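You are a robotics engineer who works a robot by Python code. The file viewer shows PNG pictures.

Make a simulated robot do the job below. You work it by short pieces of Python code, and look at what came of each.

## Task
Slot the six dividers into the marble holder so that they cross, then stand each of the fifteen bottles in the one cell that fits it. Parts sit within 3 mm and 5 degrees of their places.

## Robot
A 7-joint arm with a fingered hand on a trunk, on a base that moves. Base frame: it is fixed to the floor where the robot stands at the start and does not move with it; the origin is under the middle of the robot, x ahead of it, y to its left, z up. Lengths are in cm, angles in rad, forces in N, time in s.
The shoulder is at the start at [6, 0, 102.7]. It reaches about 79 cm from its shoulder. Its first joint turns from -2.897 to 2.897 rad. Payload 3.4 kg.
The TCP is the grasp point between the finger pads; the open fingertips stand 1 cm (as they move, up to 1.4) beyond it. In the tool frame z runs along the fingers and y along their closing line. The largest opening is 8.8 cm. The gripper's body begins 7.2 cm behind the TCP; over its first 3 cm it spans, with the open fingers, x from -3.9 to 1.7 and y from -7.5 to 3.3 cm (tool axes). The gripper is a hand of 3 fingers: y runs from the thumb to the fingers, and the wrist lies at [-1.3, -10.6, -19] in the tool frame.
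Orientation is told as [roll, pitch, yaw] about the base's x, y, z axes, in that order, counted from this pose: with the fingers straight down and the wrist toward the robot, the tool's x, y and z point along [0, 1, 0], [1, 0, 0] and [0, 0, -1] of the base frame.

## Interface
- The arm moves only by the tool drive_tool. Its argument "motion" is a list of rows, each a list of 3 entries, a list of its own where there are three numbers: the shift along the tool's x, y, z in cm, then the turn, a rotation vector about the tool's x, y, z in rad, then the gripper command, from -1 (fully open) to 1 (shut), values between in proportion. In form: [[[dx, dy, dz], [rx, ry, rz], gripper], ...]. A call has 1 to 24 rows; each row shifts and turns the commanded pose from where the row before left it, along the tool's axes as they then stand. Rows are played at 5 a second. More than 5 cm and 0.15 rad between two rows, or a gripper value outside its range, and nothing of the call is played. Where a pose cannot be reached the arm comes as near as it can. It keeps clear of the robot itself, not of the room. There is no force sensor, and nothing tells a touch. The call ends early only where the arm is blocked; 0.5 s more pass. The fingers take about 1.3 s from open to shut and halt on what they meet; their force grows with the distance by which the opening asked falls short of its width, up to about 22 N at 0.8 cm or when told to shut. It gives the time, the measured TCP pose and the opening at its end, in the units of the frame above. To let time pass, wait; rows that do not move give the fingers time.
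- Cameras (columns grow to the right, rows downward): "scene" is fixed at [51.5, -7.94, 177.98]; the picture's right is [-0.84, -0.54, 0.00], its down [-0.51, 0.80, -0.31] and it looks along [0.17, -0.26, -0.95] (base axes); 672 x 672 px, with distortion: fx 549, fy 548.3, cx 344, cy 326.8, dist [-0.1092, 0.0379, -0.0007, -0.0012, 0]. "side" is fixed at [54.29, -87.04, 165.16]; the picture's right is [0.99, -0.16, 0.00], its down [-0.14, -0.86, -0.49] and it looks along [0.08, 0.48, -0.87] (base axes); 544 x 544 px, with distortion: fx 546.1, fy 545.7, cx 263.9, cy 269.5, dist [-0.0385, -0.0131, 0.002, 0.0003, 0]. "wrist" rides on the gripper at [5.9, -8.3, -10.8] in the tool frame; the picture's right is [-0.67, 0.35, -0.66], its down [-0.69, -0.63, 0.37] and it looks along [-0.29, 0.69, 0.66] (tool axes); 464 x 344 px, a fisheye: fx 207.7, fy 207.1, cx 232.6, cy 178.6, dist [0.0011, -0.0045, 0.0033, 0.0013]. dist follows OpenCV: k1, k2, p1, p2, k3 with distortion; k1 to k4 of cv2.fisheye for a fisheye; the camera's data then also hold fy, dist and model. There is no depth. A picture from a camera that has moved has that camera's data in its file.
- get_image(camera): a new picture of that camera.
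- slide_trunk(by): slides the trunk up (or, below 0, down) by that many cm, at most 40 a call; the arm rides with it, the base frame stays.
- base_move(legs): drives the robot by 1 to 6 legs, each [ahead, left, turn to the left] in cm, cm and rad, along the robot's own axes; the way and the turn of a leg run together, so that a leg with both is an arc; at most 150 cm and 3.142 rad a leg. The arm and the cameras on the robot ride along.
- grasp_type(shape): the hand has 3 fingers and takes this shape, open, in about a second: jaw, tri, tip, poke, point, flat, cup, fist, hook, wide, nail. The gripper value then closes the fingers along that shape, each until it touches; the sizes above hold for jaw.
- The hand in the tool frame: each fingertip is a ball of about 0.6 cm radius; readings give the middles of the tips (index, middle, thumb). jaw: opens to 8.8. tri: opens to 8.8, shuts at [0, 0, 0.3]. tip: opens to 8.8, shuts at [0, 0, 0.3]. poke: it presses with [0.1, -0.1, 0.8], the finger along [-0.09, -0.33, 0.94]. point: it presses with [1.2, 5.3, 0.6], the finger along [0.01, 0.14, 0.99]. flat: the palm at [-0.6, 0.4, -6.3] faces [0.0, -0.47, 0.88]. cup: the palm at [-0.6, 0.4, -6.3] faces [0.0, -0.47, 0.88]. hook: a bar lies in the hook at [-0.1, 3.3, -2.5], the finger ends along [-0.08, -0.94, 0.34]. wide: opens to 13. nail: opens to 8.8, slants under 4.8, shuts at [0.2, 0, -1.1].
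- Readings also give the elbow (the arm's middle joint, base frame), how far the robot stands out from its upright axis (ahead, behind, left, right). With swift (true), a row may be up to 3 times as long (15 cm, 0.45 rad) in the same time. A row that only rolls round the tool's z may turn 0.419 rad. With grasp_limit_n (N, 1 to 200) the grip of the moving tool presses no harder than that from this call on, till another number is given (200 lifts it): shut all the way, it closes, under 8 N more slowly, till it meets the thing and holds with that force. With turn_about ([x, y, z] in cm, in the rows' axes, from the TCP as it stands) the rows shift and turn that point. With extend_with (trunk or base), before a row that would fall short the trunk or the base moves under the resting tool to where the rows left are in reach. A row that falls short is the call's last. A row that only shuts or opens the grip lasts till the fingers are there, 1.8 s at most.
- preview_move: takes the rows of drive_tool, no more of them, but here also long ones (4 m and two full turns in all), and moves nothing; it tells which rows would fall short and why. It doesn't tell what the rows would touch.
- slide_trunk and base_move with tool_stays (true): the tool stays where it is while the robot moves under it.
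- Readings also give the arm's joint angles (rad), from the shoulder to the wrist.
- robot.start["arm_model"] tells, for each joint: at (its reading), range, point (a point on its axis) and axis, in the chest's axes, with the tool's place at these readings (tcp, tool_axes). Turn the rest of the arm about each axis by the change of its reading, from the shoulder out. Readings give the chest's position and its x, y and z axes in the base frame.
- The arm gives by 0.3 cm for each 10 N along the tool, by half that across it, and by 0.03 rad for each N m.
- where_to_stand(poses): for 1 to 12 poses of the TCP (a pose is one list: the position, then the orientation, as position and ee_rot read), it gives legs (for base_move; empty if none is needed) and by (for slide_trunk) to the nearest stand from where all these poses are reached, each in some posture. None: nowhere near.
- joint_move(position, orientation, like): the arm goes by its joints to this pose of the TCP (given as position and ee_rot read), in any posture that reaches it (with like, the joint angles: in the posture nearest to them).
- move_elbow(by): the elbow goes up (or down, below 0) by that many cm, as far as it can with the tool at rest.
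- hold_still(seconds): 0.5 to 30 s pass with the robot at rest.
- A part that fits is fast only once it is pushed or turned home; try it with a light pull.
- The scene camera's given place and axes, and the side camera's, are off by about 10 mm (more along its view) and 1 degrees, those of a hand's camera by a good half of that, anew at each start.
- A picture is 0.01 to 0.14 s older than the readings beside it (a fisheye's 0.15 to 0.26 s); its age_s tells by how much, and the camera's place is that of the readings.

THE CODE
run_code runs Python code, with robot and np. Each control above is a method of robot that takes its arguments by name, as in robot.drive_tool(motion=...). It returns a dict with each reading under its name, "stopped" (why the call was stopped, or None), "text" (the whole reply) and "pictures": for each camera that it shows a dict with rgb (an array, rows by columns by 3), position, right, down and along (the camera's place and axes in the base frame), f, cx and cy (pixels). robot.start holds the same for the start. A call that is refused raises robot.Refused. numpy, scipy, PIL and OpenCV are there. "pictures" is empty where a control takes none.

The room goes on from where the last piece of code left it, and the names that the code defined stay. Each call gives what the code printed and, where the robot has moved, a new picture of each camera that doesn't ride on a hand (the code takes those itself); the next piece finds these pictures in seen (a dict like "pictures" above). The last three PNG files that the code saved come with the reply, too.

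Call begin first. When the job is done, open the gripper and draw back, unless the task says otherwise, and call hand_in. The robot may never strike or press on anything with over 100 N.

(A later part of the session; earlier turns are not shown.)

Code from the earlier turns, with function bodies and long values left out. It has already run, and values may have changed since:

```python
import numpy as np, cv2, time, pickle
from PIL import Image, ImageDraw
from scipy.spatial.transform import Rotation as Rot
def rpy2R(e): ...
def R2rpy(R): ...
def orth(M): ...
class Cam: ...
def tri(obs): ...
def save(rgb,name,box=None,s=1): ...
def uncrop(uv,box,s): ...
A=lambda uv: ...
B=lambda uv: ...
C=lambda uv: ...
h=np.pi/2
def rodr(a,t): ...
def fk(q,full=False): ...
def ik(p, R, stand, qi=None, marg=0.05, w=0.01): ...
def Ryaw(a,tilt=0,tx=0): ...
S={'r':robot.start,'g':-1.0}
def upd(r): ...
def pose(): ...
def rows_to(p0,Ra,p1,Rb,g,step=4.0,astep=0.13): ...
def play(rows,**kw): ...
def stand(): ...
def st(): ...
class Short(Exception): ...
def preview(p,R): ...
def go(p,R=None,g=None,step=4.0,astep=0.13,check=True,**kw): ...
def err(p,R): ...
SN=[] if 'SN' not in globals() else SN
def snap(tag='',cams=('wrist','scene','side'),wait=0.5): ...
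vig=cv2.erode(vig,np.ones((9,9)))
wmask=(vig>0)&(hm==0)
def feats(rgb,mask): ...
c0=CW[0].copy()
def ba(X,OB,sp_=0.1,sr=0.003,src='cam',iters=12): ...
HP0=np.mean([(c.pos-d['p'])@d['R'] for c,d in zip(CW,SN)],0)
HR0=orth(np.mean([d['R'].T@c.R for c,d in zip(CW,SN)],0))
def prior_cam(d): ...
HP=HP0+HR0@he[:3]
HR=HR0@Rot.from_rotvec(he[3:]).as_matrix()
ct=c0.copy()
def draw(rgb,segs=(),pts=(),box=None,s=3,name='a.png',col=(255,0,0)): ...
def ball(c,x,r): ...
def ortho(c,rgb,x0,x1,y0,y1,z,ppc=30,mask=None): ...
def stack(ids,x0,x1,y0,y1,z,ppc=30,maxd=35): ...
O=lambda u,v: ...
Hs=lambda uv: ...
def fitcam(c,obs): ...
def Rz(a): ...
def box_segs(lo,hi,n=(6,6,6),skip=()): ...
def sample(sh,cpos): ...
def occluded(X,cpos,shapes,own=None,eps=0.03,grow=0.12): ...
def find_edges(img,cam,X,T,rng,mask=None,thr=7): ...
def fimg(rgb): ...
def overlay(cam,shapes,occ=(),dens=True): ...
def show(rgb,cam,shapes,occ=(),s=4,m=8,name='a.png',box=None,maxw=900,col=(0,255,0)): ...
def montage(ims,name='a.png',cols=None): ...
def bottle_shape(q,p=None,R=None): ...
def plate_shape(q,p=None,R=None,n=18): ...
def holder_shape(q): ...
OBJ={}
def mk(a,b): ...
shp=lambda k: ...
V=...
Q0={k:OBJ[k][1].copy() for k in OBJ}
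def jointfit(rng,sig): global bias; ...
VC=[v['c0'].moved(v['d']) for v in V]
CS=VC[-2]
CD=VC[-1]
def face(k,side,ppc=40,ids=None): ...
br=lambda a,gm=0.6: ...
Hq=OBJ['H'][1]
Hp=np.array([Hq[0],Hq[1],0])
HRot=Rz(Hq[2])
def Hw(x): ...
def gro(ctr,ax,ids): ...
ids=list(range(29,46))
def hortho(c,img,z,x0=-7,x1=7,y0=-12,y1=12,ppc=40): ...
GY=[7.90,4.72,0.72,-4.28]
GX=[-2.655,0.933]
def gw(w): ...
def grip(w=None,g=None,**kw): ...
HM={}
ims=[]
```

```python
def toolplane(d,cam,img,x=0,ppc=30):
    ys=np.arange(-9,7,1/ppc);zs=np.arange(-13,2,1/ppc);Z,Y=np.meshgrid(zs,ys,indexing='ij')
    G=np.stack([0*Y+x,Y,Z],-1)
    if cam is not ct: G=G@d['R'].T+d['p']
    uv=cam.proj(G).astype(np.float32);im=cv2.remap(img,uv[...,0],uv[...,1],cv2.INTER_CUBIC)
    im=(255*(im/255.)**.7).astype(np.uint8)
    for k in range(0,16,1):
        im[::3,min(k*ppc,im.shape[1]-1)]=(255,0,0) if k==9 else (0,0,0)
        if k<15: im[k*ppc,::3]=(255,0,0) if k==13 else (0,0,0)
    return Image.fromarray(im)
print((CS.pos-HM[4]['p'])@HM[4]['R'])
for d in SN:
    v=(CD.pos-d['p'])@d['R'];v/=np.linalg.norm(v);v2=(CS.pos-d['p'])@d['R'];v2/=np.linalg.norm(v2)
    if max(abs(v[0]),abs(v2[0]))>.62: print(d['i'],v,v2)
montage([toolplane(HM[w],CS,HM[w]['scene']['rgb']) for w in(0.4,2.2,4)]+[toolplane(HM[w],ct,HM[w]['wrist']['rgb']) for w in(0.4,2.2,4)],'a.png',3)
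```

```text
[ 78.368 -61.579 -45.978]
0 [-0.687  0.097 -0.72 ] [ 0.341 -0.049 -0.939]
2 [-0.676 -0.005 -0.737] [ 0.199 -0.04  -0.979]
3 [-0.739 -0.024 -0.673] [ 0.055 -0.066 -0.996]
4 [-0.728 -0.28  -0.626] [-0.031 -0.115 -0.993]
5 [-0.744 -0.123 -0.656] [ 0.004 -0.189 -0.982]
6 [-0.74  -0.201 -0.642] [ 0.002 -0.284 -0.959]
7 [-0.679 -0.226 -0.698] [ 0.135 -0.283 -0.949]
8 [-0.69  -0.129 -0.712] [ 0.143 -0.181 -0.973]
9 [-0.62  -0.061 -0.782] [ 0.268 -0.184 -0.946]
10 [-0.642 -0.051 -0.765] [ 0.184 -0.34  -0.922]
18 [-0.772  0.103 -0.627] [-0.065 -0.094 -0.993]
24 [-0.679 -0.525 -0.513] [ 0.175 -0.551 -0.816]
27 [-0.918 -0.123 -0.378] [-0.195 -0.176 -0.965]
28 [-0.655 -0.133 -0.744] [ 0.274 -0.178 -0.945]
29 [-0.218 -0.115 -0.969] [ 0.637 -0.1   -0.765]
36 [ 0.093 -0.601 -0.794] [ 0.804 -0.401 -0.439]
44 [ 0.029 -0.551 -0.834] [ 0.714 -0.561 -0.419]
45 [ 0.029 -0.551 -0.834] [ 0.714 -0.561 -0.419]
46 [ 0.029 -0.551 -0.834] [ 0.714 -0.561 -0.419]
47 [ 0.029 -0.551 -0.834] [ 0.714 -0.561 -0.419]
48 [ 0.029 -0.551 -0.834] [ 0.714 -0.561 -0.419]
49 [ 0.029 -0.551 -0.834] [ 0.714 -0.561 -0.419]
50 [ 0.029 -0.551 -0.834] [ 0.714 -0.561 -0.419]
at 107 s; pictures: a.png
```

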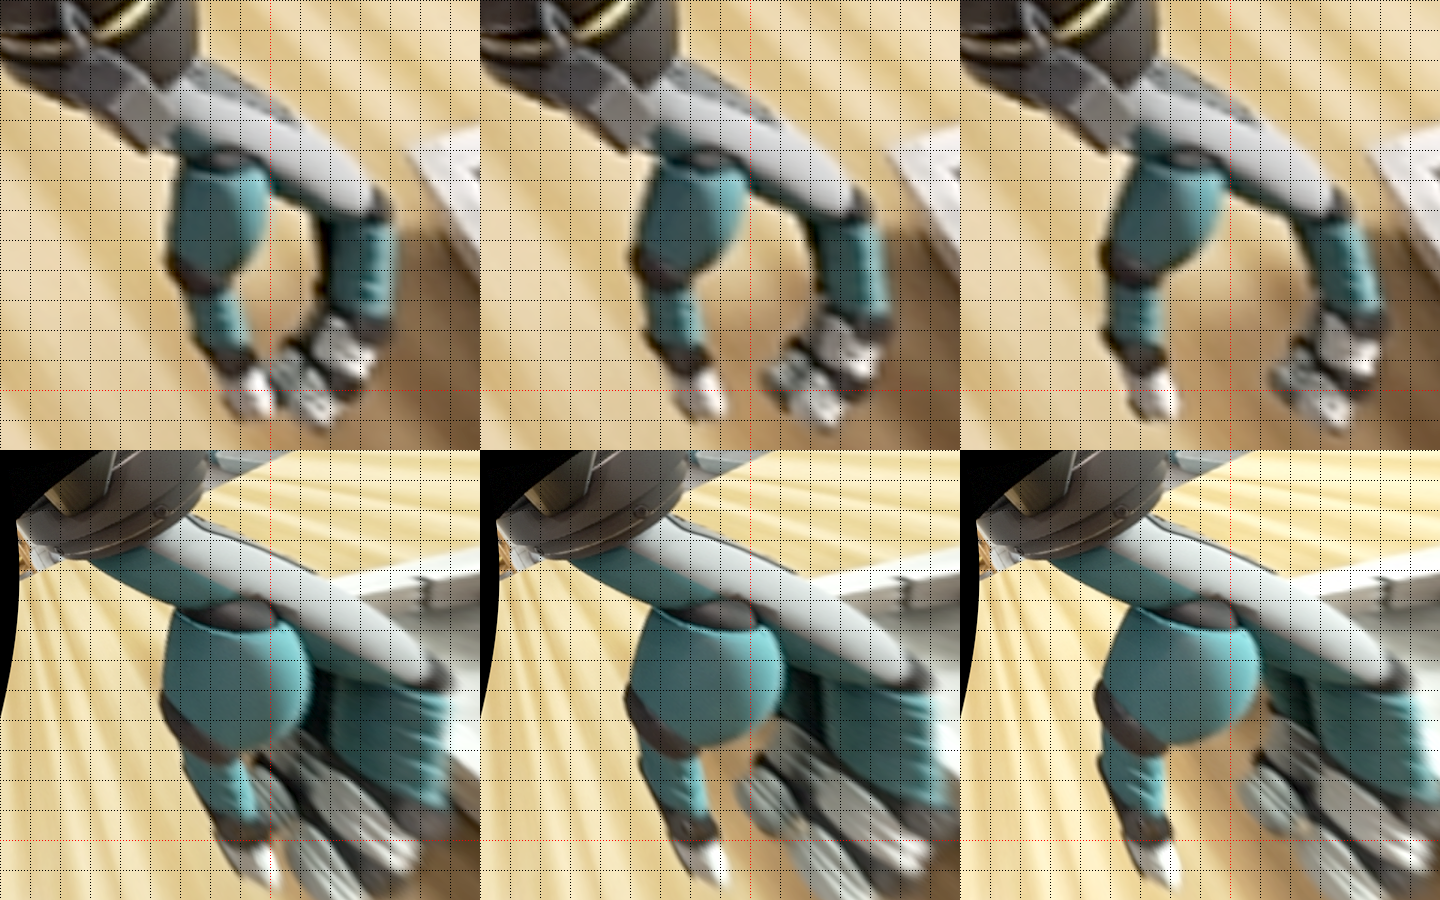

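```python
lib6=r'''
def hand_caps(a):
    A=np.array;C=[]
    dy=1.35+.85*(a-.8);py=2.15+.52*(a-.8)
    for xs in[(.52,.8,1.3,1.3),(-.9,-1.1,-1.4,-1.5)]:
        P=[A([xs[0],a,.3]),A([xs[1],dy,-1.]),A([xs[2],py,-3.]),A([xs[3],2.3,-7.])];r=[.6,.68,.8,.95]
        C+=[(P[i],P[i+1],r[i],r[i+1]) for i in range(3)]
    P=[A([0,-a-.07,.3]),A([0,-(1.4+.94*(a-.8)),-1.1]),A([0,-(2.4+.5*(a-.8)),-4.]),A([0,-1.7,-6.5])];r=[.62,.75,.95,1.5]
    C+=[(P[i],P[i+1],r[i],r[i+1]) for i in range(3)]
    return C
def spheres(C,dl=.35):
    P=[];R=[]
    for a,b,ra,rb in C:
        t=np.linspace(0,1,int(np.linalg.norm(b-a)/max(dl,.3*ra))+2);P.append(a+(b-a)*t[:,None]);R.append(ra+(rb-ra)*t)
    return np.vstack(P),np.concatenate(R)
def tipa(d):
    t=np.array(d['r']['fingertips']);return ((t[0,1]+t[1,1])/2-t[2,1]-.07)/2
def robot_spheres(d,arm=True):
    A=np.array;C=hand_caps(tipa(d))
    if arm: C=C+[(A([-.5,1.,-8.]),A([-1.2,-5,-12.]),3.,3.6),(A([-1.2,-5.5,-12.5]),A([-1.3,-10.6,-19]),4.6,6.2),(A([6.8,-9.5,-12.]),A([1.,-9,-15.]),2.3,1.6)]
    P,R=spheres(C);P=P@d['R'].T+d['p']
    if arm:
        w=d['R']@A([-1.3,-10.6,-19])+d['p'];e=A(d['r']['elbow']);ca=A(d['r']['chest axes']);sh=A(d['r']['chest position'])+6*ca[0]
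        P2,R2=spheres([(w,e,5.5,7.),(e,sh,7.5,8.)]);P=np.vstack([P,P2]);R=np.concatenate([R,R2])
    return P,R
def occ_sph(X,cpos,P,R,grow=.15):
    d=X-cpos;L=np.linalg.norm(d,axis=1);d=d/L[:,None];v=P-cpos;t=d@v.T
    q=(v*v).sum(1)[None]-t*t
    return ((q<(R+grow)[None]**2)&(t>0)&(t<L[:,None]+R[None])).any(1)
def apply6(p,R,x): return p+x[:3],Rot.from_rotvec(x[3:6]).as_matrix()@R
def wcam(p,R):
    c=c0.copy();c.pos=p+R@HP;c.R=R@HR;return c
def tool_prior(d):
    c=Cam(d['wrist']);R2=c.R@HR0.T;R=orth(R2+d['R']);pc=(c.pos+d['p']+d['R']@HP0)/2
    return pc-R@HP0,R
def placed(sh,p,R):
    s=dict(sh);s['p']=p;s['R']=R;return s
BIAS={'wrist':-.05,'scene':0,'side':.05}
def solve(snaps,static=(),held=None,free=None,cams=('wrist','scene','side'),sched=((3,2),(2,1),(1.5,.7),(1.5,.6)),hsig=(.5,.1),occl=(),verbose=False):
    """held=(shape,p,R) in the tool frame. free={name:(fn,q,sig)} world objects. Returns dict."""
    free=free or {};ns=len(snaps);n=6*ns;ho=n;n+=6 if held else 0;fo={}
    for k,(fn,q,sg) in free.items(): fo[k]=n;n+=len(q)
    x=np.zeros(n);pr=np.concatenate([np.tile([1/.045**2]*3+[1/.0009**2]*3,ns)]+([[1/hsig[0]**2]*3+[1/hsig[1]**2]*3] if held else [])+[1/np.array(sg)**2 for fn,q,sg in free.values()])
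    TP=[tool_prior(d) for d in snaps];IM=[{c:fimg(d[c]['rgb']) for c in cams if c in d} for d in snaps]
    RS=[(robot_spheres(d,False),robot_spheres(d,True)) for d in snaps]
    def tool(x,i):
        p,R=TP[i];cp=p+R@HP;cp,R=apply6(cp,R,x[6*i:6*i+6]);return cp-R@HP,R
    def cam(x,i,c): return wcam(*tool(x,i)) if c=='wrist' else (CS if c=='scene' else CD)
    def shape(x,i,k):
        if k=='held':
            p,R=tool(x,i);hp,hR=inh(x);return placed(held[0],p+R@hp,R@hR)
        if k in free: return free[k][0](free[k][1]+x[fo[k]:fo[k]+len(free[k][1])])
        return static[k]
    def inh(x):
        D=Rot.from_rotvec(x[ho+3:ho+6]).as_matrix();return D@held[1]+x[ho:ho+3],D@held[2]
    keys=list(range(len(static)))+list(free)+(['held'] if held else [])
    for rng,sig in sched:
        Hm=np.diag(pr);g=pr*x;stats={}
        for i in range(ns):
            SH={k:shape(x,i,k) for k in keys}
            for cn,img in IM[i].items():
                c=cam(x,i,cn)
                for k in keys:
                    ii=[]
                    if (cn=='wrist')!=(k=='held'): ii+=list(range(6*i,6*i+6))
                    if k=='held': ii+=list(range(ho,ho+6))
                    if k in free: ii+=[fo[k]+j for j in range(len(free[k][1])) if free[k][2][j]>1e-5]
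                    if not ii: continue
                    if cn=='wrist' and np.linalg.norm(SH[k]['p'][:2]-c.pos[:2])>32: continue
                    X,T=sample(SH[k],c.pos);stat=isinstance(k,int)
                    ok,tg,nn,w,pol=find_edges(img,c,X,T,min(rng,2) if stat else rng,WM if cn=='wrist' else None)
                    if ok.sum()<3: continue
                    ok&=~occluded(X,c.pos,list(SH.values())+list(occl),SH[k])&~occ_sph(X,c.pos,*RS[i][cn!='wrist'])
                    if ok.sum()<3: continue
                    nn=nn[ok];u=c.proj(X[ok]);r=((u-tg[ok])*nn).sum(1)+BIAS[cn]*pol[ok];J=[]
                    for j in ii:
                        x2=x.copy();x2[j]+=1e-5;c2=cam(x2,i,cn)
                        X2=X[ok] if (j<6*ns and k!='held') else sample(shape(x2,i,k),c.pos)[0][ok]
                        J.append(((c2.proj(X2)-u)*nn).sum(1)/1e-5)
                    J=np.array(J).T;ww=w[ok]/(1+(r/sig)**2)**2/.5**2
                    Hm[np.ix_(ii,ii)]+=J.T@(J*ww[:,None]);g[ii]+=J.T@(ww*r)
                    stats.setdefault((cn,'st' if stat else k),[]).append(r)
        x=x-np.linalg.solve(Hm,g)
    out=dict(tool=[tool(x,i) for i in range(ns)],x=x,sd=np.sqrt(np.diag(np.linalg.inv(Hm))),
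        stats={k:(len(np.concatenate(v)),round(float(np.median(np.abs(np.concatenate(v)))),2)) for k,v in stats.items()})
    if held: out['inh']=inh(x);out['held']=[shape(x,i,'held') for i in range(ns)];out['hsd']=out['sd'][ho:ho+6]
    out['free']={k:free[k][1]+x[fo[k]:fo[k]+len(free[k][1])] for k in free}
    return out
def rel(dp=(0,0,0),rv=(0,0,0),g=None,n=1,**kw):
    """world-frame shift and turn of the commanded pose"""
    p,R=pose();g=S['g'] if g is None else g
    rows=rows_to(p,R,p+np.array(dp,float),Rot.from_rotvec(rv).as_matrix()@R,g,step=min(4,max(1e-6,np.linalg.norm(dp))/n*1.0001) if np.linalg.norm(dp)>0 else 4)
    return play(rows,**kw)
'''
exec(lib6);open('lib6.py','w').write(lib6)
hm2=np.zeros((344,464),np.uint8)
cv2.fillPoly(hm2,[(np.array([(590,290),(660,288),(730,325),(775,365),(820,330),(928,315),(928,688),(745,688),(715,620),(715,545),(680,510),(640,455),(590,400)])/2).astype(np.int32)],1)
WM=(vig>0)&(hm2==0)
go((66,-66,92),Ryaw(0))
go((75,-66,86),Ryaw(.06))
ds=[snap('t')]
steps=[(.05,0,0),(.05,0,0),(.05,0,0),(-.05,0,0),(-.05,0,0),(0,.05,0),(0,.05,0),(0,-.1,0),(0,0,-.3),(0,0,-.3),(0,0,0)]
for s_ in steps: rel(s_);ds.append(snap('t',cams=('wrist',)))
t0=time.time();o=solve(ds,static=[shp('H')],cams=('wrist',));print(time.time()-t0,o['stats'],o['sd'][:6])
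for i,d in enumerate(ds):
    print(np.sum([(0,0,0)]+steps[:i],0),o['tool'][i][0]-[75,-66,86],R2rpy(o['tool'][i][1])*100,d['p']-[75,-66,86],tool_prior(d)[0]-[75,-66,86],d['r']['joint angles'])
```

```text
0.3079540729522705 {('wrist', 'st'): (2025, 0.24)} [0.017 0.02  0.017 0.001 0.001 0.001]
[0 0 0] [ 0.003  0.09  -0.098] [-0.016 -0.364  5.464] [ 0.04  0.15 -0.08] [ 0.093  0.048 -0.05 ] [0.773, 1.14, 1.178, 1.447, -1.415, 0.684, 0.56]
[0.05 0.   0.  ] [ 0.015  0.085 -0.084] [-0.026 -0.352  5.459] [ 0.04  0.15 -0.08] [ 0.093  0.048 -0.045] [0.773, 1.14, 1.178, 1.447, -1.415, 0.684, 0.56]
[0.1 0.  0. ] [ 0.008  0.087 -0.085] [-0.02  -0.359  5.457] [ 0.04  0.15 -0.08] [ 0.093  0.048 -0.045] [0.773, 1.14, 1.178, 1.447, -1.415, 0.684, 0.56]
[0.15 0.   0.  ] [ 0.062  0.034 -0.04 ] [-0.02  -0.375  5.563] [ 0.11 -0.01 -0.06] [ 0.046  0.029 -0.062] [0.771, 1.141, 1.18, 1.442, -1.412, 0.688, 0.555]
[0.1 0.  0. ] [ 0.134  0.003 -0.093] [-0.024 -0.212  5.538] [ 0.09  0.   -0.13] [ 0.148 -0.005 -0.109] [0.77, 1.143, 1.178, 1.438, -1.412, 0.686, 0.553]
[0.05 0.   0.  ] [ 0.128  0.002 -0.093] [-0.017 -0.218  5.532] [ 0.09  0.   -0.13] [ 0.148 -0.005 -0.109] [0.77, 1.143, 1.178, 1.438, -1.412, 0.686, 0.553]
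[0.05 0.05 0.  ] [ 0.135  0.002 -0.089] [-0.024 -0.213  5.537] [ 0.09  0.   -0.13] [ 0.148 -0.005 -0.109] [0.77, 1.143, 1.178, 1.438, -1.412, 0.686, 0.553]
[0.05 0.1  0.  ] [ 0.126  0.003 -0.093] [-0.016 -0.218  5.532] [ 0.09  0.   -0.13] [ 0.148 -0.005 -0.109] [0.77, 1.143, 1.178, 1.438, -1.412, 0.686, 0.553]
[0.05 0.   0.  ] [ 0.026 -0.027 -0.037] [-0.024 -0.292  5.504] [-0.03  0.    0.03] [ 0.017 -0.092 -0.043] [0.773, 1.14, 1.178, 1.445, -1.412, 0.686, 0.555]
[ 0.05  0.   -0.3 ] [-0.02  -0.045 -0.336] [-0.045 -0.174  5.507] [ 0.06 -0.16 -0.3 ] [ 0.099 -0.139 -0.285] [0.775, 1.141, 1.173, 1.449, -1.417, 0.679, 0.56]
[ 0.05  0.   -0.6 ] [-0.027  0.002 -0.663] [-0.127 -0.226  5.472] [-0.08  0.01 -0.65] [-0.046  0.    -0.602] [0.771, 1.145, 1.164, 1.449, -1.422, 0.672, 0.567]
[ 0.05  0.   -0.6 ] [-0.027 -0.004 -0.663] [-0.125 -0.231  5.469] [-0.08  0.   -0.65] [-0.046 -0.005 -0.601] [0.771, 1.145, 1.164, 1.449, -1.422, 0.672, 0.567]
at 121 s; pictures: scene, side
```

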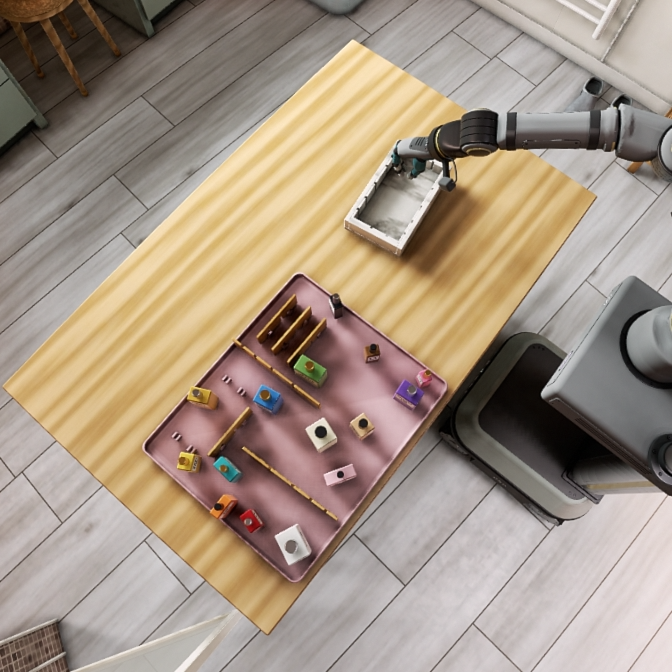

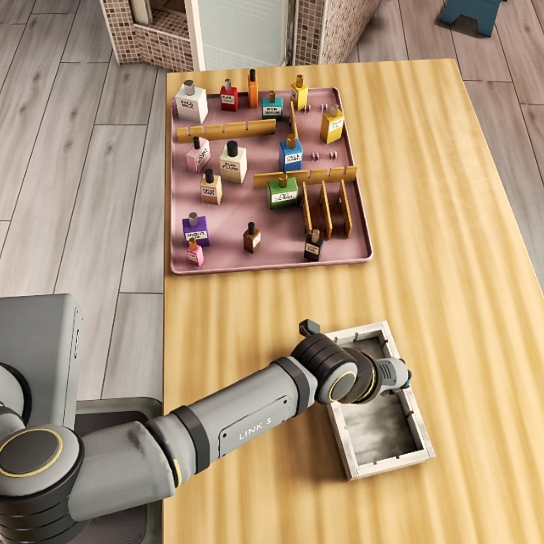

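```python
def path(dps,rvs=None,g=None,**kw):
    p,R=pose();g=S['g'] if g is None else g;rows=[]
    for i,dp in enumerate(dps):
        rv=np.zeros(3) if rvs is None else np.array(rvs[i],float)
        R2=Rot.from_rotvec(rv).as_matrix()@R;rows+=rows_to(np.zeros(3),R,np.array(dp,float),R2,g);R=R2
    return play(rows,**kw)
ds=[];cum=[];c=np.zeros(3)
for s_ in [(0,0,0),(0,0,0),(.03,0,0),(.03,0,0),(.03,0,0),(0,.03,0),(0,.03,0),(0,.03,0),(-.09,-.09,0),(0,0,0)]:
    path([np.array(s_)+[0,0,.8],(0,0,0),(0,0,-.4),(0,0,-.4)]);c=c+s_;cum.append(c);ds.append(snap('t',cams=('wrist',)))
for k in range(6):
    rel((0,0,-.2));c=c+[0,0,-.2];cum.append(c);ds.append(snap('t',cams=('wrist',)))
for k in range(2):
    cum.append(c);ds.append(snap('t',cams=('wrist',),wait=2))
o=solve(ds,static=[shp('H')],cams=('wrist',))
for i,d in enumerate(ds):
    print(cum[i],o['tool'][i][0]-[75,-66,85.4]-cum[i],R2rpy(o['tool'][i][1])*100,d['r']['joint angles'],d['r']['chest position'][2])
```

```text
[0. 0. 0.] [-0.005 -0.043 -0.127] [-0.154 -0.249  5.457] [0.768, 1.143, 1.159, 1.447, -1.417, 0.667, 0.564] 102.7
[0. 0. 0.] [-0.013 -0.104 -0.004] [-0.098 -0.31   5.512] [0.768, 1.138, 1.155, 1.447, -1.408, 0.665, 0.56] 102.7
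[0.03 0.   0.  ] [ 0.029 -0.098 -0.014] [ 0.047 -0.347  5.566] [0.771, 1.15, 1.171, 1.443, -1.422, 0.677, 0.56] 102.67
[0.06 0.   0.  ] [ 0.044  0.004 -0.051] [-0.126 -0.291  5.527] [0.766, 1.147, 1.166, 1.442, -1.419, 0.674, 0.562] 102.67
[0.09 0.   0.  ] [ 0.042 -0.03   0.015] [-0.018 -0.351  5.447] [0.764, 1.143, 1.162, 1.438, -1.412, 0.672, 0.557] 102.67
[0.09 0.03 0.  ] [-0.021 -0.047 -0.075] [ 0.079 -0.274  5.428] [0.764, 1.138, 1.155, 1.443, -1.408, 0.667, 0.562] 102.67
[0.09 0.06 0.  ] [ 0.028 -0.06  -0.083] [-0.025 -0.349  5.431] [0.761, 1.136, 1.15, 1.44, -1.401, 0.663, 0.559] 102.67
[0.09 0.09 0.  ] [ 0.058 -0.023 -0.055] [-0.025 -0.276  5.375] [0.764, 1.148, 1.166, 1.44, -1.421, 0.675, 0.562] 102.65
[0. 0. 0.] [-0.005 -0.099 -0.031] [-0.    -0.379  5.406] [0.77, 1.141, 1.164, 1.447, -1.414, 0.672, 0.56] 102.65
[0. 0. 0.] [ 0.063 -0.055  0.05 ] [-0.131 -0.231  5.477] [0.768, 1.138, 1.161, 1.443, -1.408, 0.67, 0.559] 102.65
[ 0.   0.  -0.2] [ 0.046 -0.048 -0.017] [-0.035 -0.359  5.516] [0.764, 1.141, 1.155, 1.443, -1.412, 0.665, 0.562] 102.65
[ 0.   0.  -0.4] [ 0.01  -0.02   0.066] [-0.002 -0.347  5.449] [0.764, 1.14, 1.152, 1.447, -1.414, 0.661, 0.565] 102.65
[ 0.   0.  -0.6] [ 0.073 -0.041  0.099] [-0.103 -0.296  5.366] [0.763, 1.143, 1.148, 1.443, -1.415, 0.658, 0.565] 102.65
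[ 0.   0.  -0.8] [ 0.082 -0.02   0.055] [-0.103 -0.336  5.415] [0.759, 1.147, 1.143, 1.443, -1.419, 0.654, 0.569] 102.65
[ 0.  0. -1.] [ 0.1    0.026 -0.02 ] [-0.104 -0.315  5.438] [0.756, 1.148, 1.136, 1.443, -1.424, 0.648, 0.576] 102.65
[ 0.   0.  -1.2] [ 0.034  0.023 -0.079] [-0.072 -0.326  5.547] [0.756, 1.15, 1.131, 1.447, -1.429, 0.642, 0.581] 102.65
[ 0.   0.  -1.2] [ 0.039  0.02  -0.067] [-0.078 -0.327  5.547] [0.756, 1.15, 1.131, 1.447, -1.429, 0.642, 0.581] 102.65
[ 0.   0.  -1.2] [ 0.04   0.018 -0.07 ] [-0.072 -0.326  5.538] [0.756, 1.15, 1.131, 1.447, -1.429, 0.642, 0.581] 102.65
at 150 s; pictures: scene, side
```

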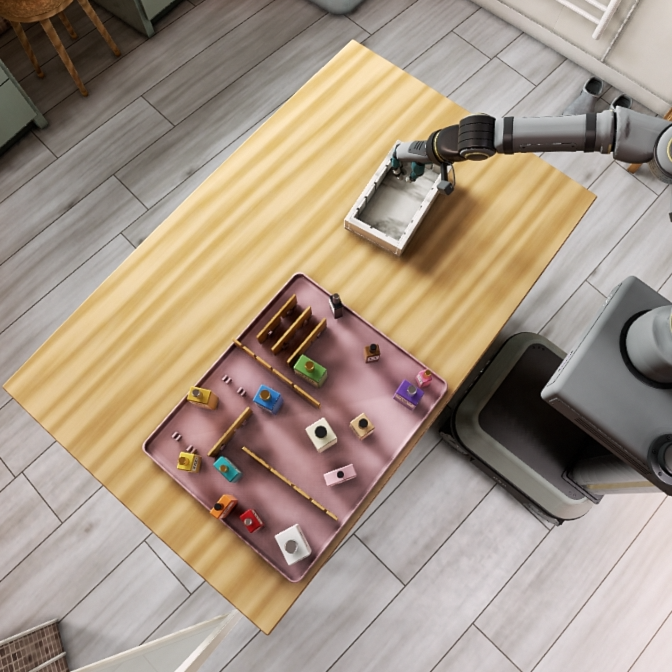

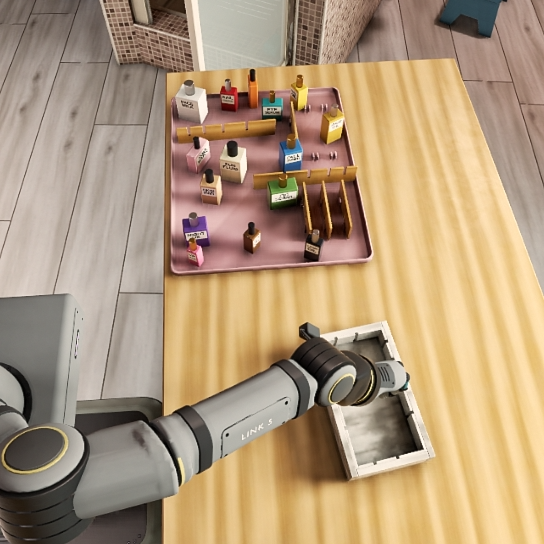

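```python
lib7=r'''
HEAD=-0.0854
def edge_x(y): return 48.95-0.0856*(18.5-y)
def base_now():
    r=S['r'];ca=np.array(r['chest axes']);c=r['chest position'];return c[0]+.1,c[1]-.1,np.arctan2(ca[0,1],ca[0,0])
def goto_stand(y,gap=30.5,tol=2.0,**kw):
    assert pose()[0][2]>90
    for it in range(2):
        x0,y0,hd=base_now();d=Rz(-hd)[:2,:2]@np.array([edge_x(y)-gap-x0,y-y0])
        if abs(d[0])<1.0 and abs(d[1])<tol: break
        r=upd(robot.base_move(legs=[[float(d[0]),float(d[1]),float(HEAD-hd)]],**kw))
        if r.get('stopped'): raise Short(r['stopped'])
def near(p,rad=22,skip=()):
    return [shp(k) for k in OBJ if k not in skip and np.linalg.norm(OBJ[k][1][:2]-p[:2])<rad+(8 if k[0] in 'LH' else 0)]
def sdist(P,sh):
    L=(P-sh['p'])@sh['R'];D=[]
    for lo,hi in sh['boxes']:
        q=np.maximum(np.array(lo)-L,L-np.array(hi));D.append(np.linalg.norm(np.maximum(q,0),axis=1)+np.minimum(q.max(1),0))
    for r,z0,z1 in sh.get('cyls',[]):
        q=np.stack([np.hypot(L[:,0],L[:,1])-r,np.maximum(z0-L[:,2],L[:,2]-z1)],-1);D.append(np.linalg.norm(np.maximum(q,0),axis=1)+np.minimum(q.max(1),0))
    return np.min(D,0)
def clearance(p,R,w,skip=(),extra=None):
    A=np.array
    P,r=spheres(hand_caps(w/2+.58)+[(A([-.5,1.,-8.]),A([-1.2,-5,-12.]),3.,3.6),(A([6.8,-9.5,-12.]),A([1.,-9,-15.]),2.5,1.6)]);P=P@R.T+p
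    S_={k:shp(k) for k in OBJ if k not in skip and np.linalg.norm(OBJ[k][1][:2]-p[:2])<25};S_.update(extra or {})
    o={k:float((sdist(P,s)-r).min()) for k,s in S_.items()}
    return sorted([(round(v,2),k) for k,v in o.items()])[:3] or [(9,None)]
def locate(d,skip=(),free=None,held=None,cams=('wrist',),**kw):
    return solve([d],static=near(d['p'],skip=tuple(skip)+tuple(free or ())),free=free,held=held,cams=cams,**kw)
def perr(a,p,R): return a[0]-p,Rot.from_matrix(a[1]@R.T).as_rotvec()
def servo(p,R,skip=(),tol=.06,rtol=.004,n=4,held=None,verbose=True):
    for it in range(n):
        d=snap('servo',cams=('wrist',));o=locate(d,skip=skip,held=held,hsig=(.02,.003));e,er=perr(o['tool'][0],p,R)
        if verbose: print('  servo',e,er)
        if np.abs(e[:2]).max()<tol and abs(e[2])<2*tol and np.abs(er).max()<rtol: break
        if it<n-1: path([-e+[0,0,.3],(0,0,-.3)],[-er,(0,0,0)])
    return d,o
'''
exec(lib7);open('lib7.py','w').write(lib7)
def plate_grasp(k,lx,depth=1.1,flip=False):
    q=OBJ[k][1];sh=shp(k);p=sh['p']+sh['R']@np.array([lx,0,0]);p[2]=79.83-depth+.3
    return p,Ryaw(q[2]-h+(np.pi if flip else 0))
pg,Rg=plate_grasp('L1',-1.0);print(pg,R2rpy(Rg),clearance(pg,Rg,2.4,skip=('L1',)))
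go((66,-62,98),Ryaw(0),g=gw(2.4))
goto_stand(-15);st()
go(pg+[0,0,16],Ryaw(.8));go(pg+[0,0,10],Rg);st()
go(pg+[0,0,3],Rg)
d,o=servo(pg+[0,0,3],Rg);print(o['stats'])
show(d['wrist']['rgb'],wcam(*o['tool'][0]),near(d['p'],12),box=(60,60,360,330),s=3)
```

```text
[61.249 -4.943 79.03 ] [0.    0.    1.533] [(4.07, 'cream'), (4.15, 'red'), (4.56, 'white')]
pos [69.69, -14.88, 97.91] rot [-0.002, 0.001, 0.02] w 2.52 q [1.089, 0.763, 1.51, 1.813, -1.197, 0.819, 0.709] base [15.24, -13.84, -0.079] cz 102.6
pos [61.29, -4.9, 89.15] rot [-0.002, -0.003, 1.53] w 2.52 q [0.944, 1.436, 1.648, 1.785, -0.955, 1.157, -0.85] base [15.24, -13.85, -0.079] cz 102.48
  servo [ 0.005 -0.161 -0.022] [-0.005  0.005 -0.003]
  servo [ 0.002  0.064 -0.064] [-0.    -0.002  0.006]
  servo [ 0.062 -0.068 -0.042] [-0.001 -0.002 -0.003]
  servo [-0.014  0.076  0.037] [-0.    -0.002  0.005]
{('wrist', 'st'): (378, 0.32)}
at 163 s; pictures: scene, side, a.png
```

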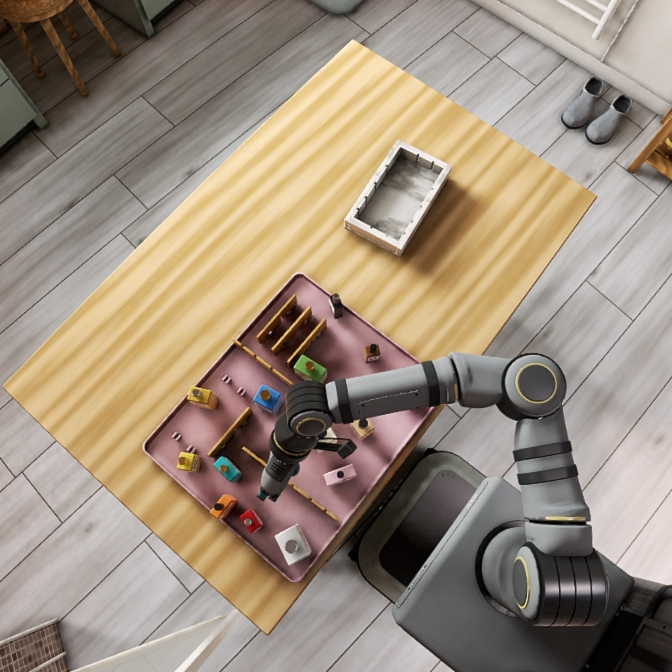

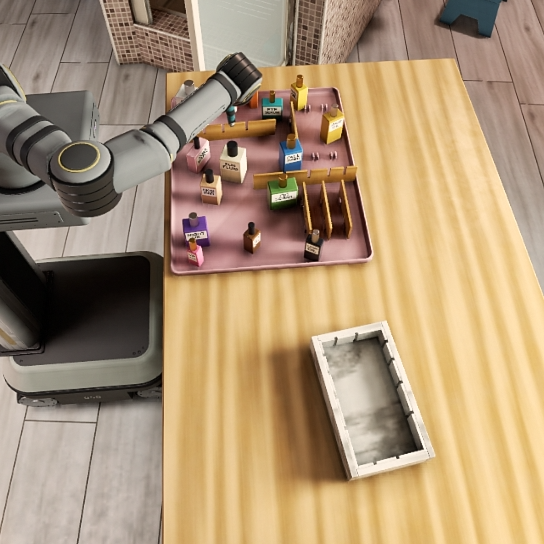

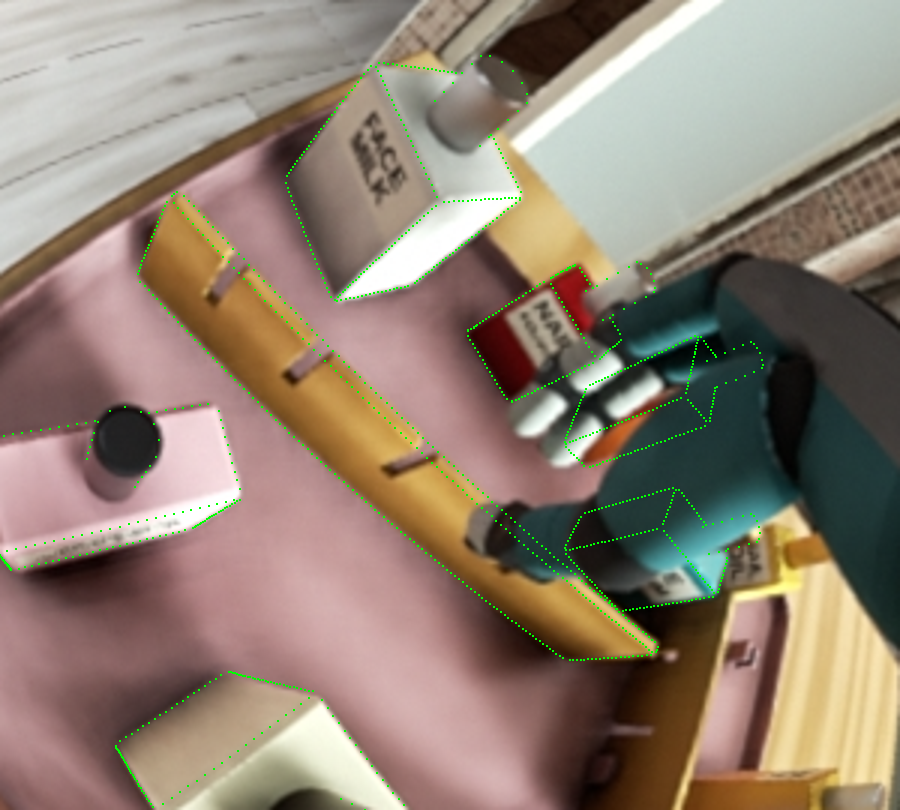

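```python
path([(0,-.04,-1.5),(0,0,-1.0),(0,0,-.5)])
d0=snap('pre');o0=locate(d0);print(perr(o0['tool'][0],pg,Rg))
grip(1.2);grip(g=1);st()
d1=snap('grip');print(d1['r']['fingertips'])
def inhand(sh,p,R): return (sh,R.T@(sh['p']-p),R.T@sh['R'])
held0=inhand(shp('L1'),*o0['tool'][0])
o1=locate(d1,skip=('L1',),held=held0,cams=('wrist','scene','side'))
def hrep(o,h0):
    print('inhand p',o['inh'][0],'d',o['inh'][0]-h0[1],'rot',Rot.from_matrix(o['inh'][1]@h0[2].T).as_rotvec(),'sd',o['hsd'],o['stats'])
hrep(o1,held0)
path([(0,0,.5),(0,0,1.0)])
d2=snap('lift');o2=locate(d2,skip=('L1',),held=(held0[0],*o1['inh']),cams=('wrist','scene','side'));hrep(o2,held0)
show(d2['wrist']['rgb'],wcam(*o2['tool'][0]),o2['held'],s=4)
```

```text
(array([-0.129,  0.037,  0.016]), array([-0.001, -0.001,  0.005]))
pos [61.18, -4.73, 79.05] rot [-0.002, -0.001, 1.539] w 0.0 q [0.934, 1.564, 1.44, 1.794, -1.082, 1.002, -0.941] base [15.24, -13.85, -0.079] cz 102.41
[[0.61, 0.53, 0.32], [-0.91, 0.6, 0.22], [0.04, -0.5, 0.16]]
inhand p [ 0.822 -0.145  3.537] d [-0.053 -0.121 -0.067] rot [ 0.06  -0.002 -0.019] sd [0.027 0.018 0.032 0.006 0.004 0.003] {('wrist', 'st'): (251, 0.34), ('wrist', 'held'): (53, 0.41), ('scene', 'held'): (33, 0.42), ('side', 'held'): (20, 0.44)}
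inhand p [ 0.776 -0.181  3.482] d [-0.1   -0.157 -0.121] rot [ 0.068 -0.006 -0.021] sd [0.023 0.016 0.021 0.004 0.003 0.002] {('wrist', 'st'): (280, 0.36), ('wrist', 'held'): (56, 0.17), ('scene', 'held'): (36, 0.17), ('side', 'held'): (20, 0.27)}
at 170 s; pictures: scene, side, a.png
```

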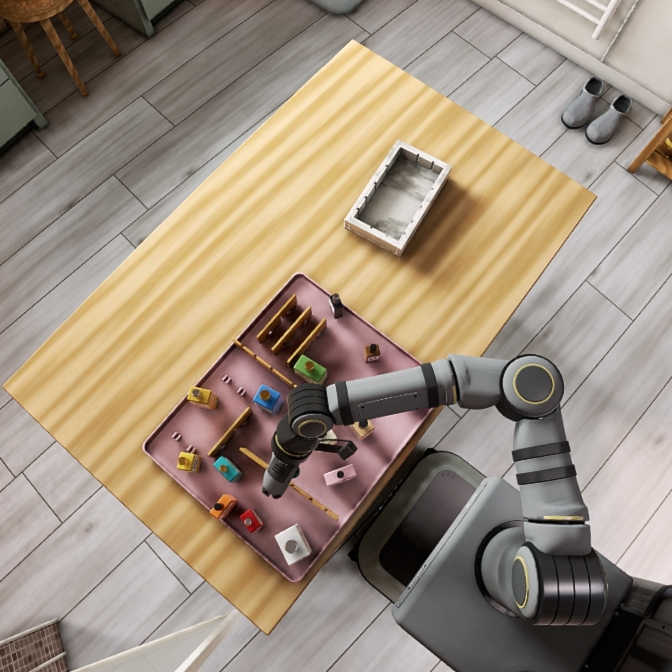

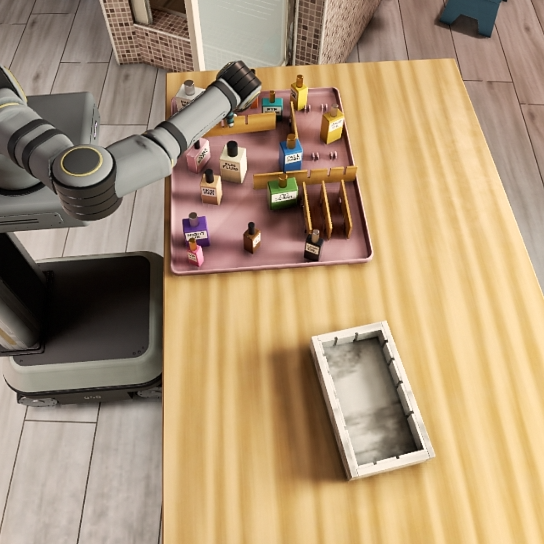

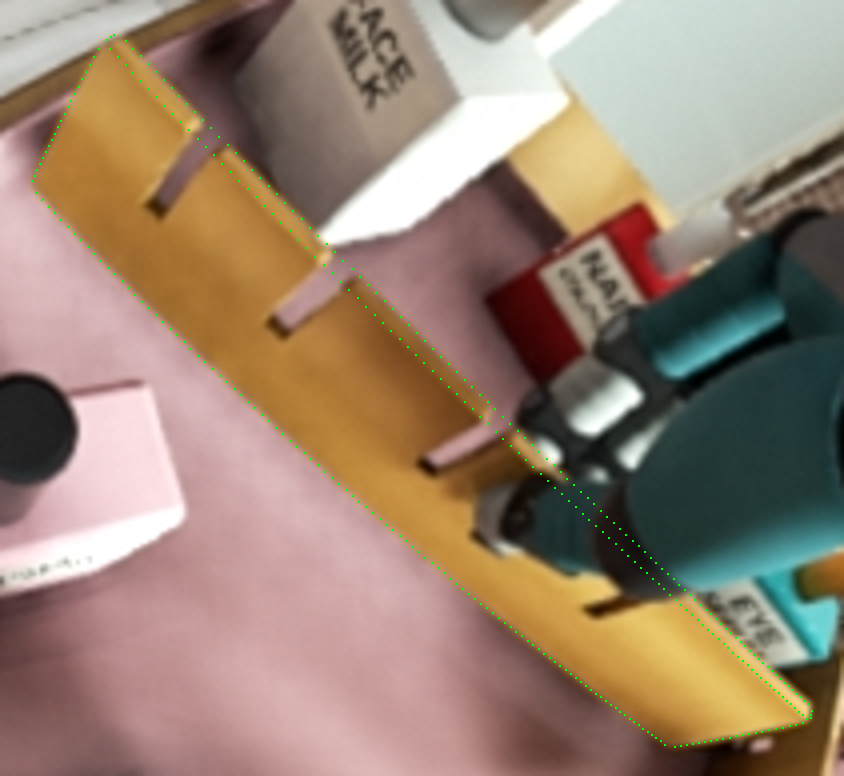

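```python
lib8=r'''
def slotted(L,t,H,slots,up,sw=.5,sd=2.2,den=2.5):
    xs=[-L/2]+[s+e for s in sorted(slots) for e in(-sw/2,sw/2)]+[L/2]
    zs,zo=(H,0) if up else (0,H); zm=H-sd if up else sd; sg=[];bx=[((-L/2,-t/2,min(zo,zm)),(L/2,t/2,max(zo,zm)))]
    N=lambda l:max(1,int(l*den))
    x0=[-L/2]+[s+e for s in sorted(np.round(slots,0)) for e in(-.25,.25)]+[L/2]
    for y in(-t/2,t/2):
        sg.append(((-L/2,y,zo),(L/2,y,zo),50 if up else 26))
        for x in(-L/2,L/2): sg.append(((x,y,0),(x,y,H),10))
        for i in range(0,len(xs),2): sg.append(((xs[i]+.1,y,zs),(xs[i+1]-.1,y,zs),6))
        for x in xs[1:-1]: sg.append(((x,y,zm),(x,y,zm+.8*(zs-zm)),4))
    for i in range(0,len(xs),2): bx.append(((xs[i],-t/2,min(zs,zm)),(xs[i+1],t/2,max(zs,zm))))
    for x in(-L/2,L/2):
        for z in(0,H): sg.append(((x,-t/2,z),(x,t/2,z),1))
    return dict(p=np.zeros(3),R=np.eye(3),boxes=bx,segs=[(np.array(a,float),np.array(b,float),n) for a,b,n in sg])
PD=dict(LL=20.8,SL=11.1,t=.4,H=4.4,sw=.5)
def Lshape(**k):
    P=dict(PD,**k);return slotted(P['LL'],P['t'],P['H'],GY,True,P['sw'])
def Sshape(**k):
    P=dict(PD,**k);return slotted(P['SL'],P['t'],P['H'],[-g for g in GX],False,P['sw'])
def tool_for(inh,p,R):
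    Rt=R@inh[1].T;return p-Rt@inh[0],Rt
def Hw(x):
    q=OBJ['H'][1];return np.asarray(x,float)@Rz(q[2]).T+[q[0],q[1],0]
def Hl(x):
    q=OBJ['H'][1];return (np.asarray(x,float)-[q[0],q[1],0])@Rz(q[2])
def HRz(a=0): return Rz(OBJ['H'][1][2]+a)
'''
exec(lib8);open('lib8.py','w').write(lib8)
TRAY={k:OBJ[k][1].copy() for k in OBJ}
del OBJ['L1']
inh=o2['inh']
p,R=pose();go(p+[0,0,13],R,step=2.5)
ds=[snap('carry')]
go((64,-14,95),Ryaw(.8),step=3,astep=.1);ds.append(snap('carry'))
go((68,-20,95),Ryaw(0),step=3,astep=.1);ds.append(snap('carry'))
goto_stand(-64);st()
ds2=[snap('carry')]
pt,Rt=tool_for(inh,Hw([GX[1],0,83]),HRz(h));print(pt,R2rpy(Rt))
go(pt+[0,0,3],Rt,step=3);ds2.append(snap('carry'))
go(pt,Rt,step=2);ds2.append(snap('carry'))
for dd in [ds,ds2]:
    o=solve(dd,static=near(dd[-1]['p']),held=(Lshape(),*inh));hrep(o,held0)
show(ds2[-1]['wrist']['rgb'],wcam(*o['tool'][-1]),[o['held'][-1],shp('H')],s=4,name='a.png')
montage([show(ds2[-1][c]['rgb'],cm,[o['held'][-1]],s=5,m=15,name=None) for c,cm in[('scene',CS),('side',CD)]],'b.png')
```

```text
pos [63.99, -69.89, 95.04] rot [-0.001, 0.003, -0.007] w 0.0 q [1.257, 0.775, 1.489, 1.916, -1.208, 0.71, 0.651] base [10.94, -63.53, -0.083] cz 102.56
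[ 76.285 -65.974  86.483] [ 0.005 -0.067  0.044]
inhand p [ 0.788 -0.172  3.51 ] d [-0.088 -0.148 -0.093] rot [ 0.075 -0.009 -0.017] sd [0.004 0.007 0.009 0.002 0.001 0.001] {('wrist', 'st'): (1327, 0.24), ('wrist', 'held'): (477, 0.32), ('scene', 'held'): (290, 0.22), ('side', 'held'): (242, 0.3)}
inhand p [ 0.811 -0.128  3.568] d [-0.065 -0.103 -0.036] rot [ 0.068 -0.018 -0.007] sd [0.005 0.007 0.011 0.002 0.001 0.001] {('wrist', 'st'): (421, 0.22), ('wrist', 'held'): (479, 0.31), ('scene', 'held'): (346, 0.25), ('side', 'held'): (308, 0.32)}
at 185 s; pictures: scene, side, a.png, b.png
```

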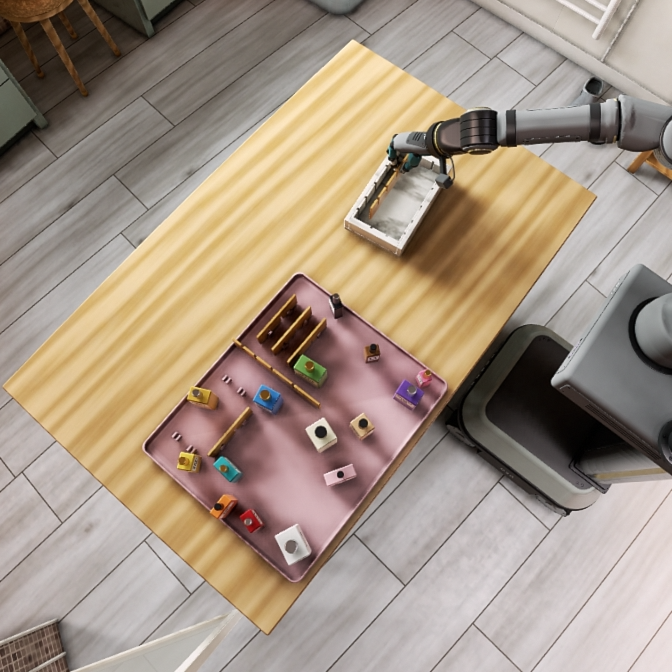

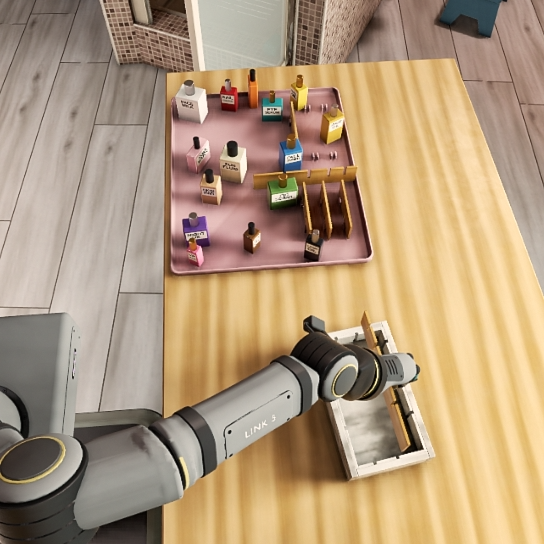

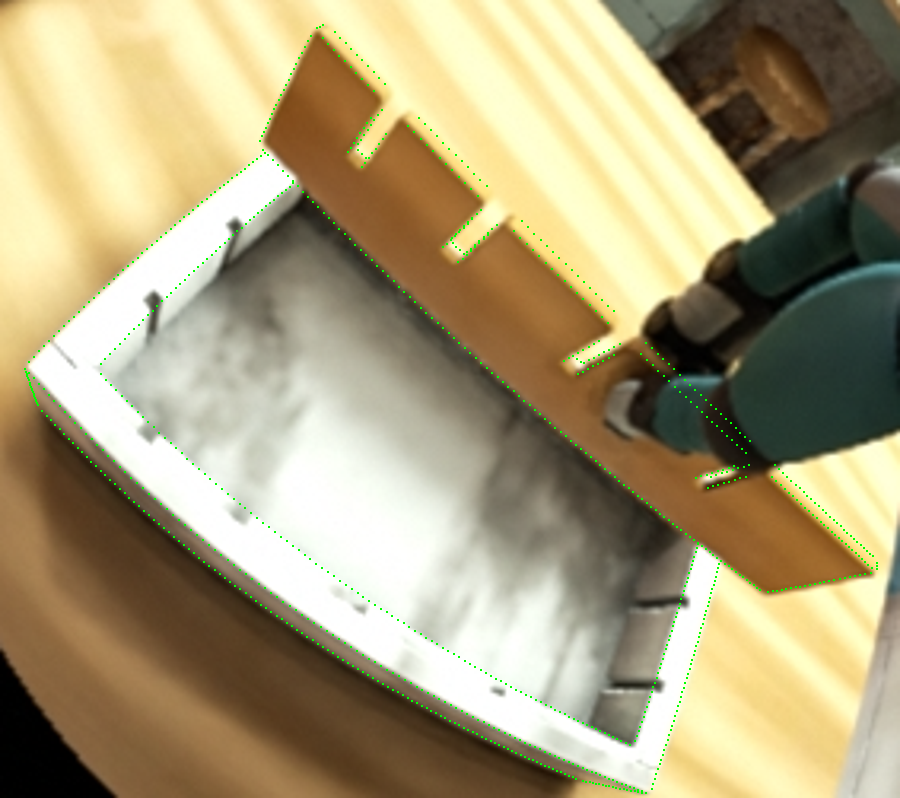

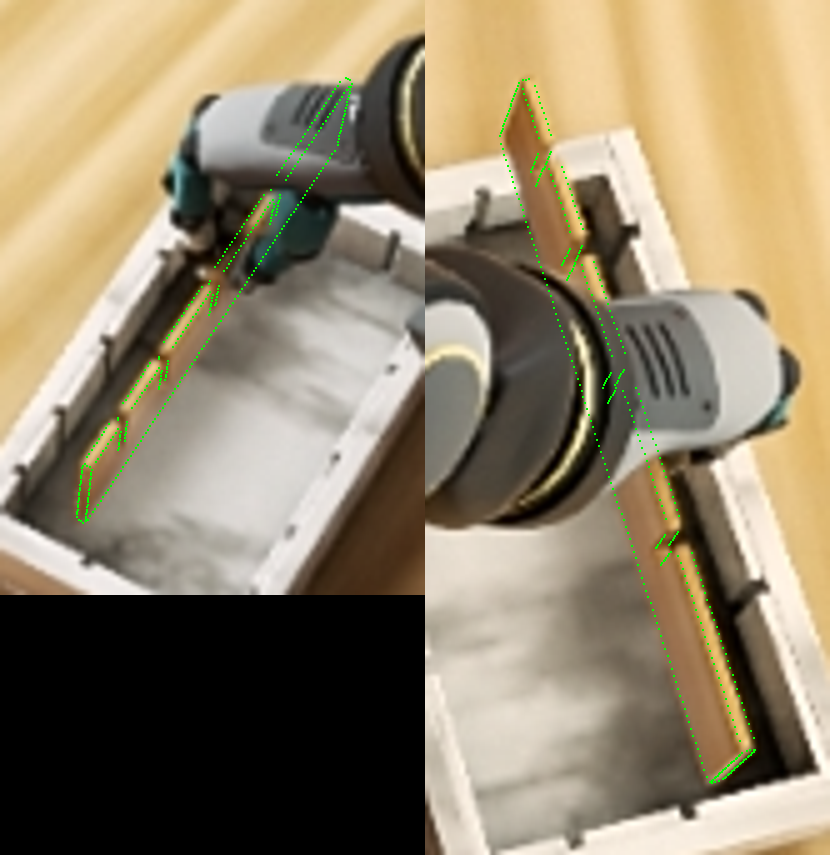

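```python
src=lib6[lib6.index('def solve('):lib6.index('def rel(')]
src=src.replace("occl=(),verbose=False):","occl=(),hdims=None):")
src=src.replace("n+=6 if held else 0;fo={}","nh=(6+(len(hdims[1]) if hdims else 0)) if held else 0;n+=nh;fo={}")
src=src.replace("[1/hsig[1]**2]*3] if held else [])","[1/hsig[1]**2]*3] if held else [])+([1/np.array(hdims[2])**2] if hdims else [])")
src=src.replace("return placed(held[0],p+R@hp,R@hR)","return placed(hdims[0](hdims[1]+x[ho+6:ho+nh]) if hdims else held[0],p+R@hp,R@hR)")
src=src.replace("ii+=list(range(ho,ho+6))","ii+=list(range(ho,ho+nh))")
src=src.replace("    out['free']=","    if hdims: out['dims']=hdims[1]+x[ho+6:ho+nh]\n    out['free']=")
exec(src);open('lib9.py','w').write(src)
hd=(lambda q:Lshape(LL=q[0],t=q[1],H=q[2],sw=q[3]),np.array([20.8,.4,4.4,.5]),[.2,.1,.2,.1])
sc=((2,1),(1.5,.7),(1.5,.6),(1.5,.5),(1.5,.5),(1.5,.5))
def hr(o): print(o['inh'][0],Rot.from_matrix(o['inh'][1]@held0[2].T).as_rotvec(),o.get('dims'),{k[0]:v for k,v in o['stats'].items() if k[1]=='held'})
for dd in [ds,ds2,ds+ds2]:
    o=solve(dd,static=near(dd[-1]['p'],60),held=(Lshape(),*inh),hdims=hd,sched=sc);hr(o)
LS=hd[0](o['dims'])
for d in [d2]+ds+ds2:
    hr(solve([d],static=near(d['p']),held=(LS,*o['inh']),cams=('wrist',),sched=sc))
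hs=placed(LS,*o['inh']);cn=ct.proj(np.array([[10.4,0,2.2],[-10.4,0,2.2]])@hs['R'].T+hs['p'])
montage([show(d['wrist']['rgb'],ct,[hs],box=(c[0]-22,c[1]-24,c[0]+22,c[1]+24),s=8,name=None) for c in cn for d in [d2,ds[1],ds[2],ds2[2]]],'a.png',4)
```

```text
[ 0.788 -0.186  3.492] [ 0.078 -0.01  -0.017] [20.794  0.393  4.375  0.506] {'wrist': (478, 0.33), 'scene': (289, 0.19), 'side': (243, 0.32)}
[ 0.803 -0.162  3.495] [ 0.083 -0.017 -0.009] [20.876  0.397  4.292  0.525] {'wrist': (478, 0.3), 'scene': (348, 0.26), 'side': (314, 0.36)}
[ 0.793 -0.177  3.482] [ 0.08  -0.012 -0.013] [20.821  0.402  4.32   0.509] {'wrist': (952, 0.32), 'scene': (641, 0.26), 'side': (556, 0.34)}
[ 0.803 -0.181  3.472] [ 0.084 -0.011 -0.017] None {'wrist': (164, 0.14)}
[ 0.806 -0.183  3.489] [ 0.083 -0.008 -0.017] None {'wrist': (158, 0.19)}
[ 0.795 -0.17   3.472] [ 0.086 -0.01  -0.011] None {'wrist': (161, 0.17)}
[ 0.767 -0.185  3.479] [ 0.091 -0.012 -0.021] None {'wrist': (157, 0.2)}
[ 0.824 -0.187  3.468] [ 0.079 -0.012 -0.014] None {'wrist': (160, 0.09)}
[ 0.807 -0.139  3.486] [ 0.066 -0.019 -0.007] None {'wrist': (156, 0.12)}
[ 0.812 -0.163  3.522] [ 0.081 -0.021  0.004] None {'wrist': (163, 0.17)}
at 185 s; pictures: a.png
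```

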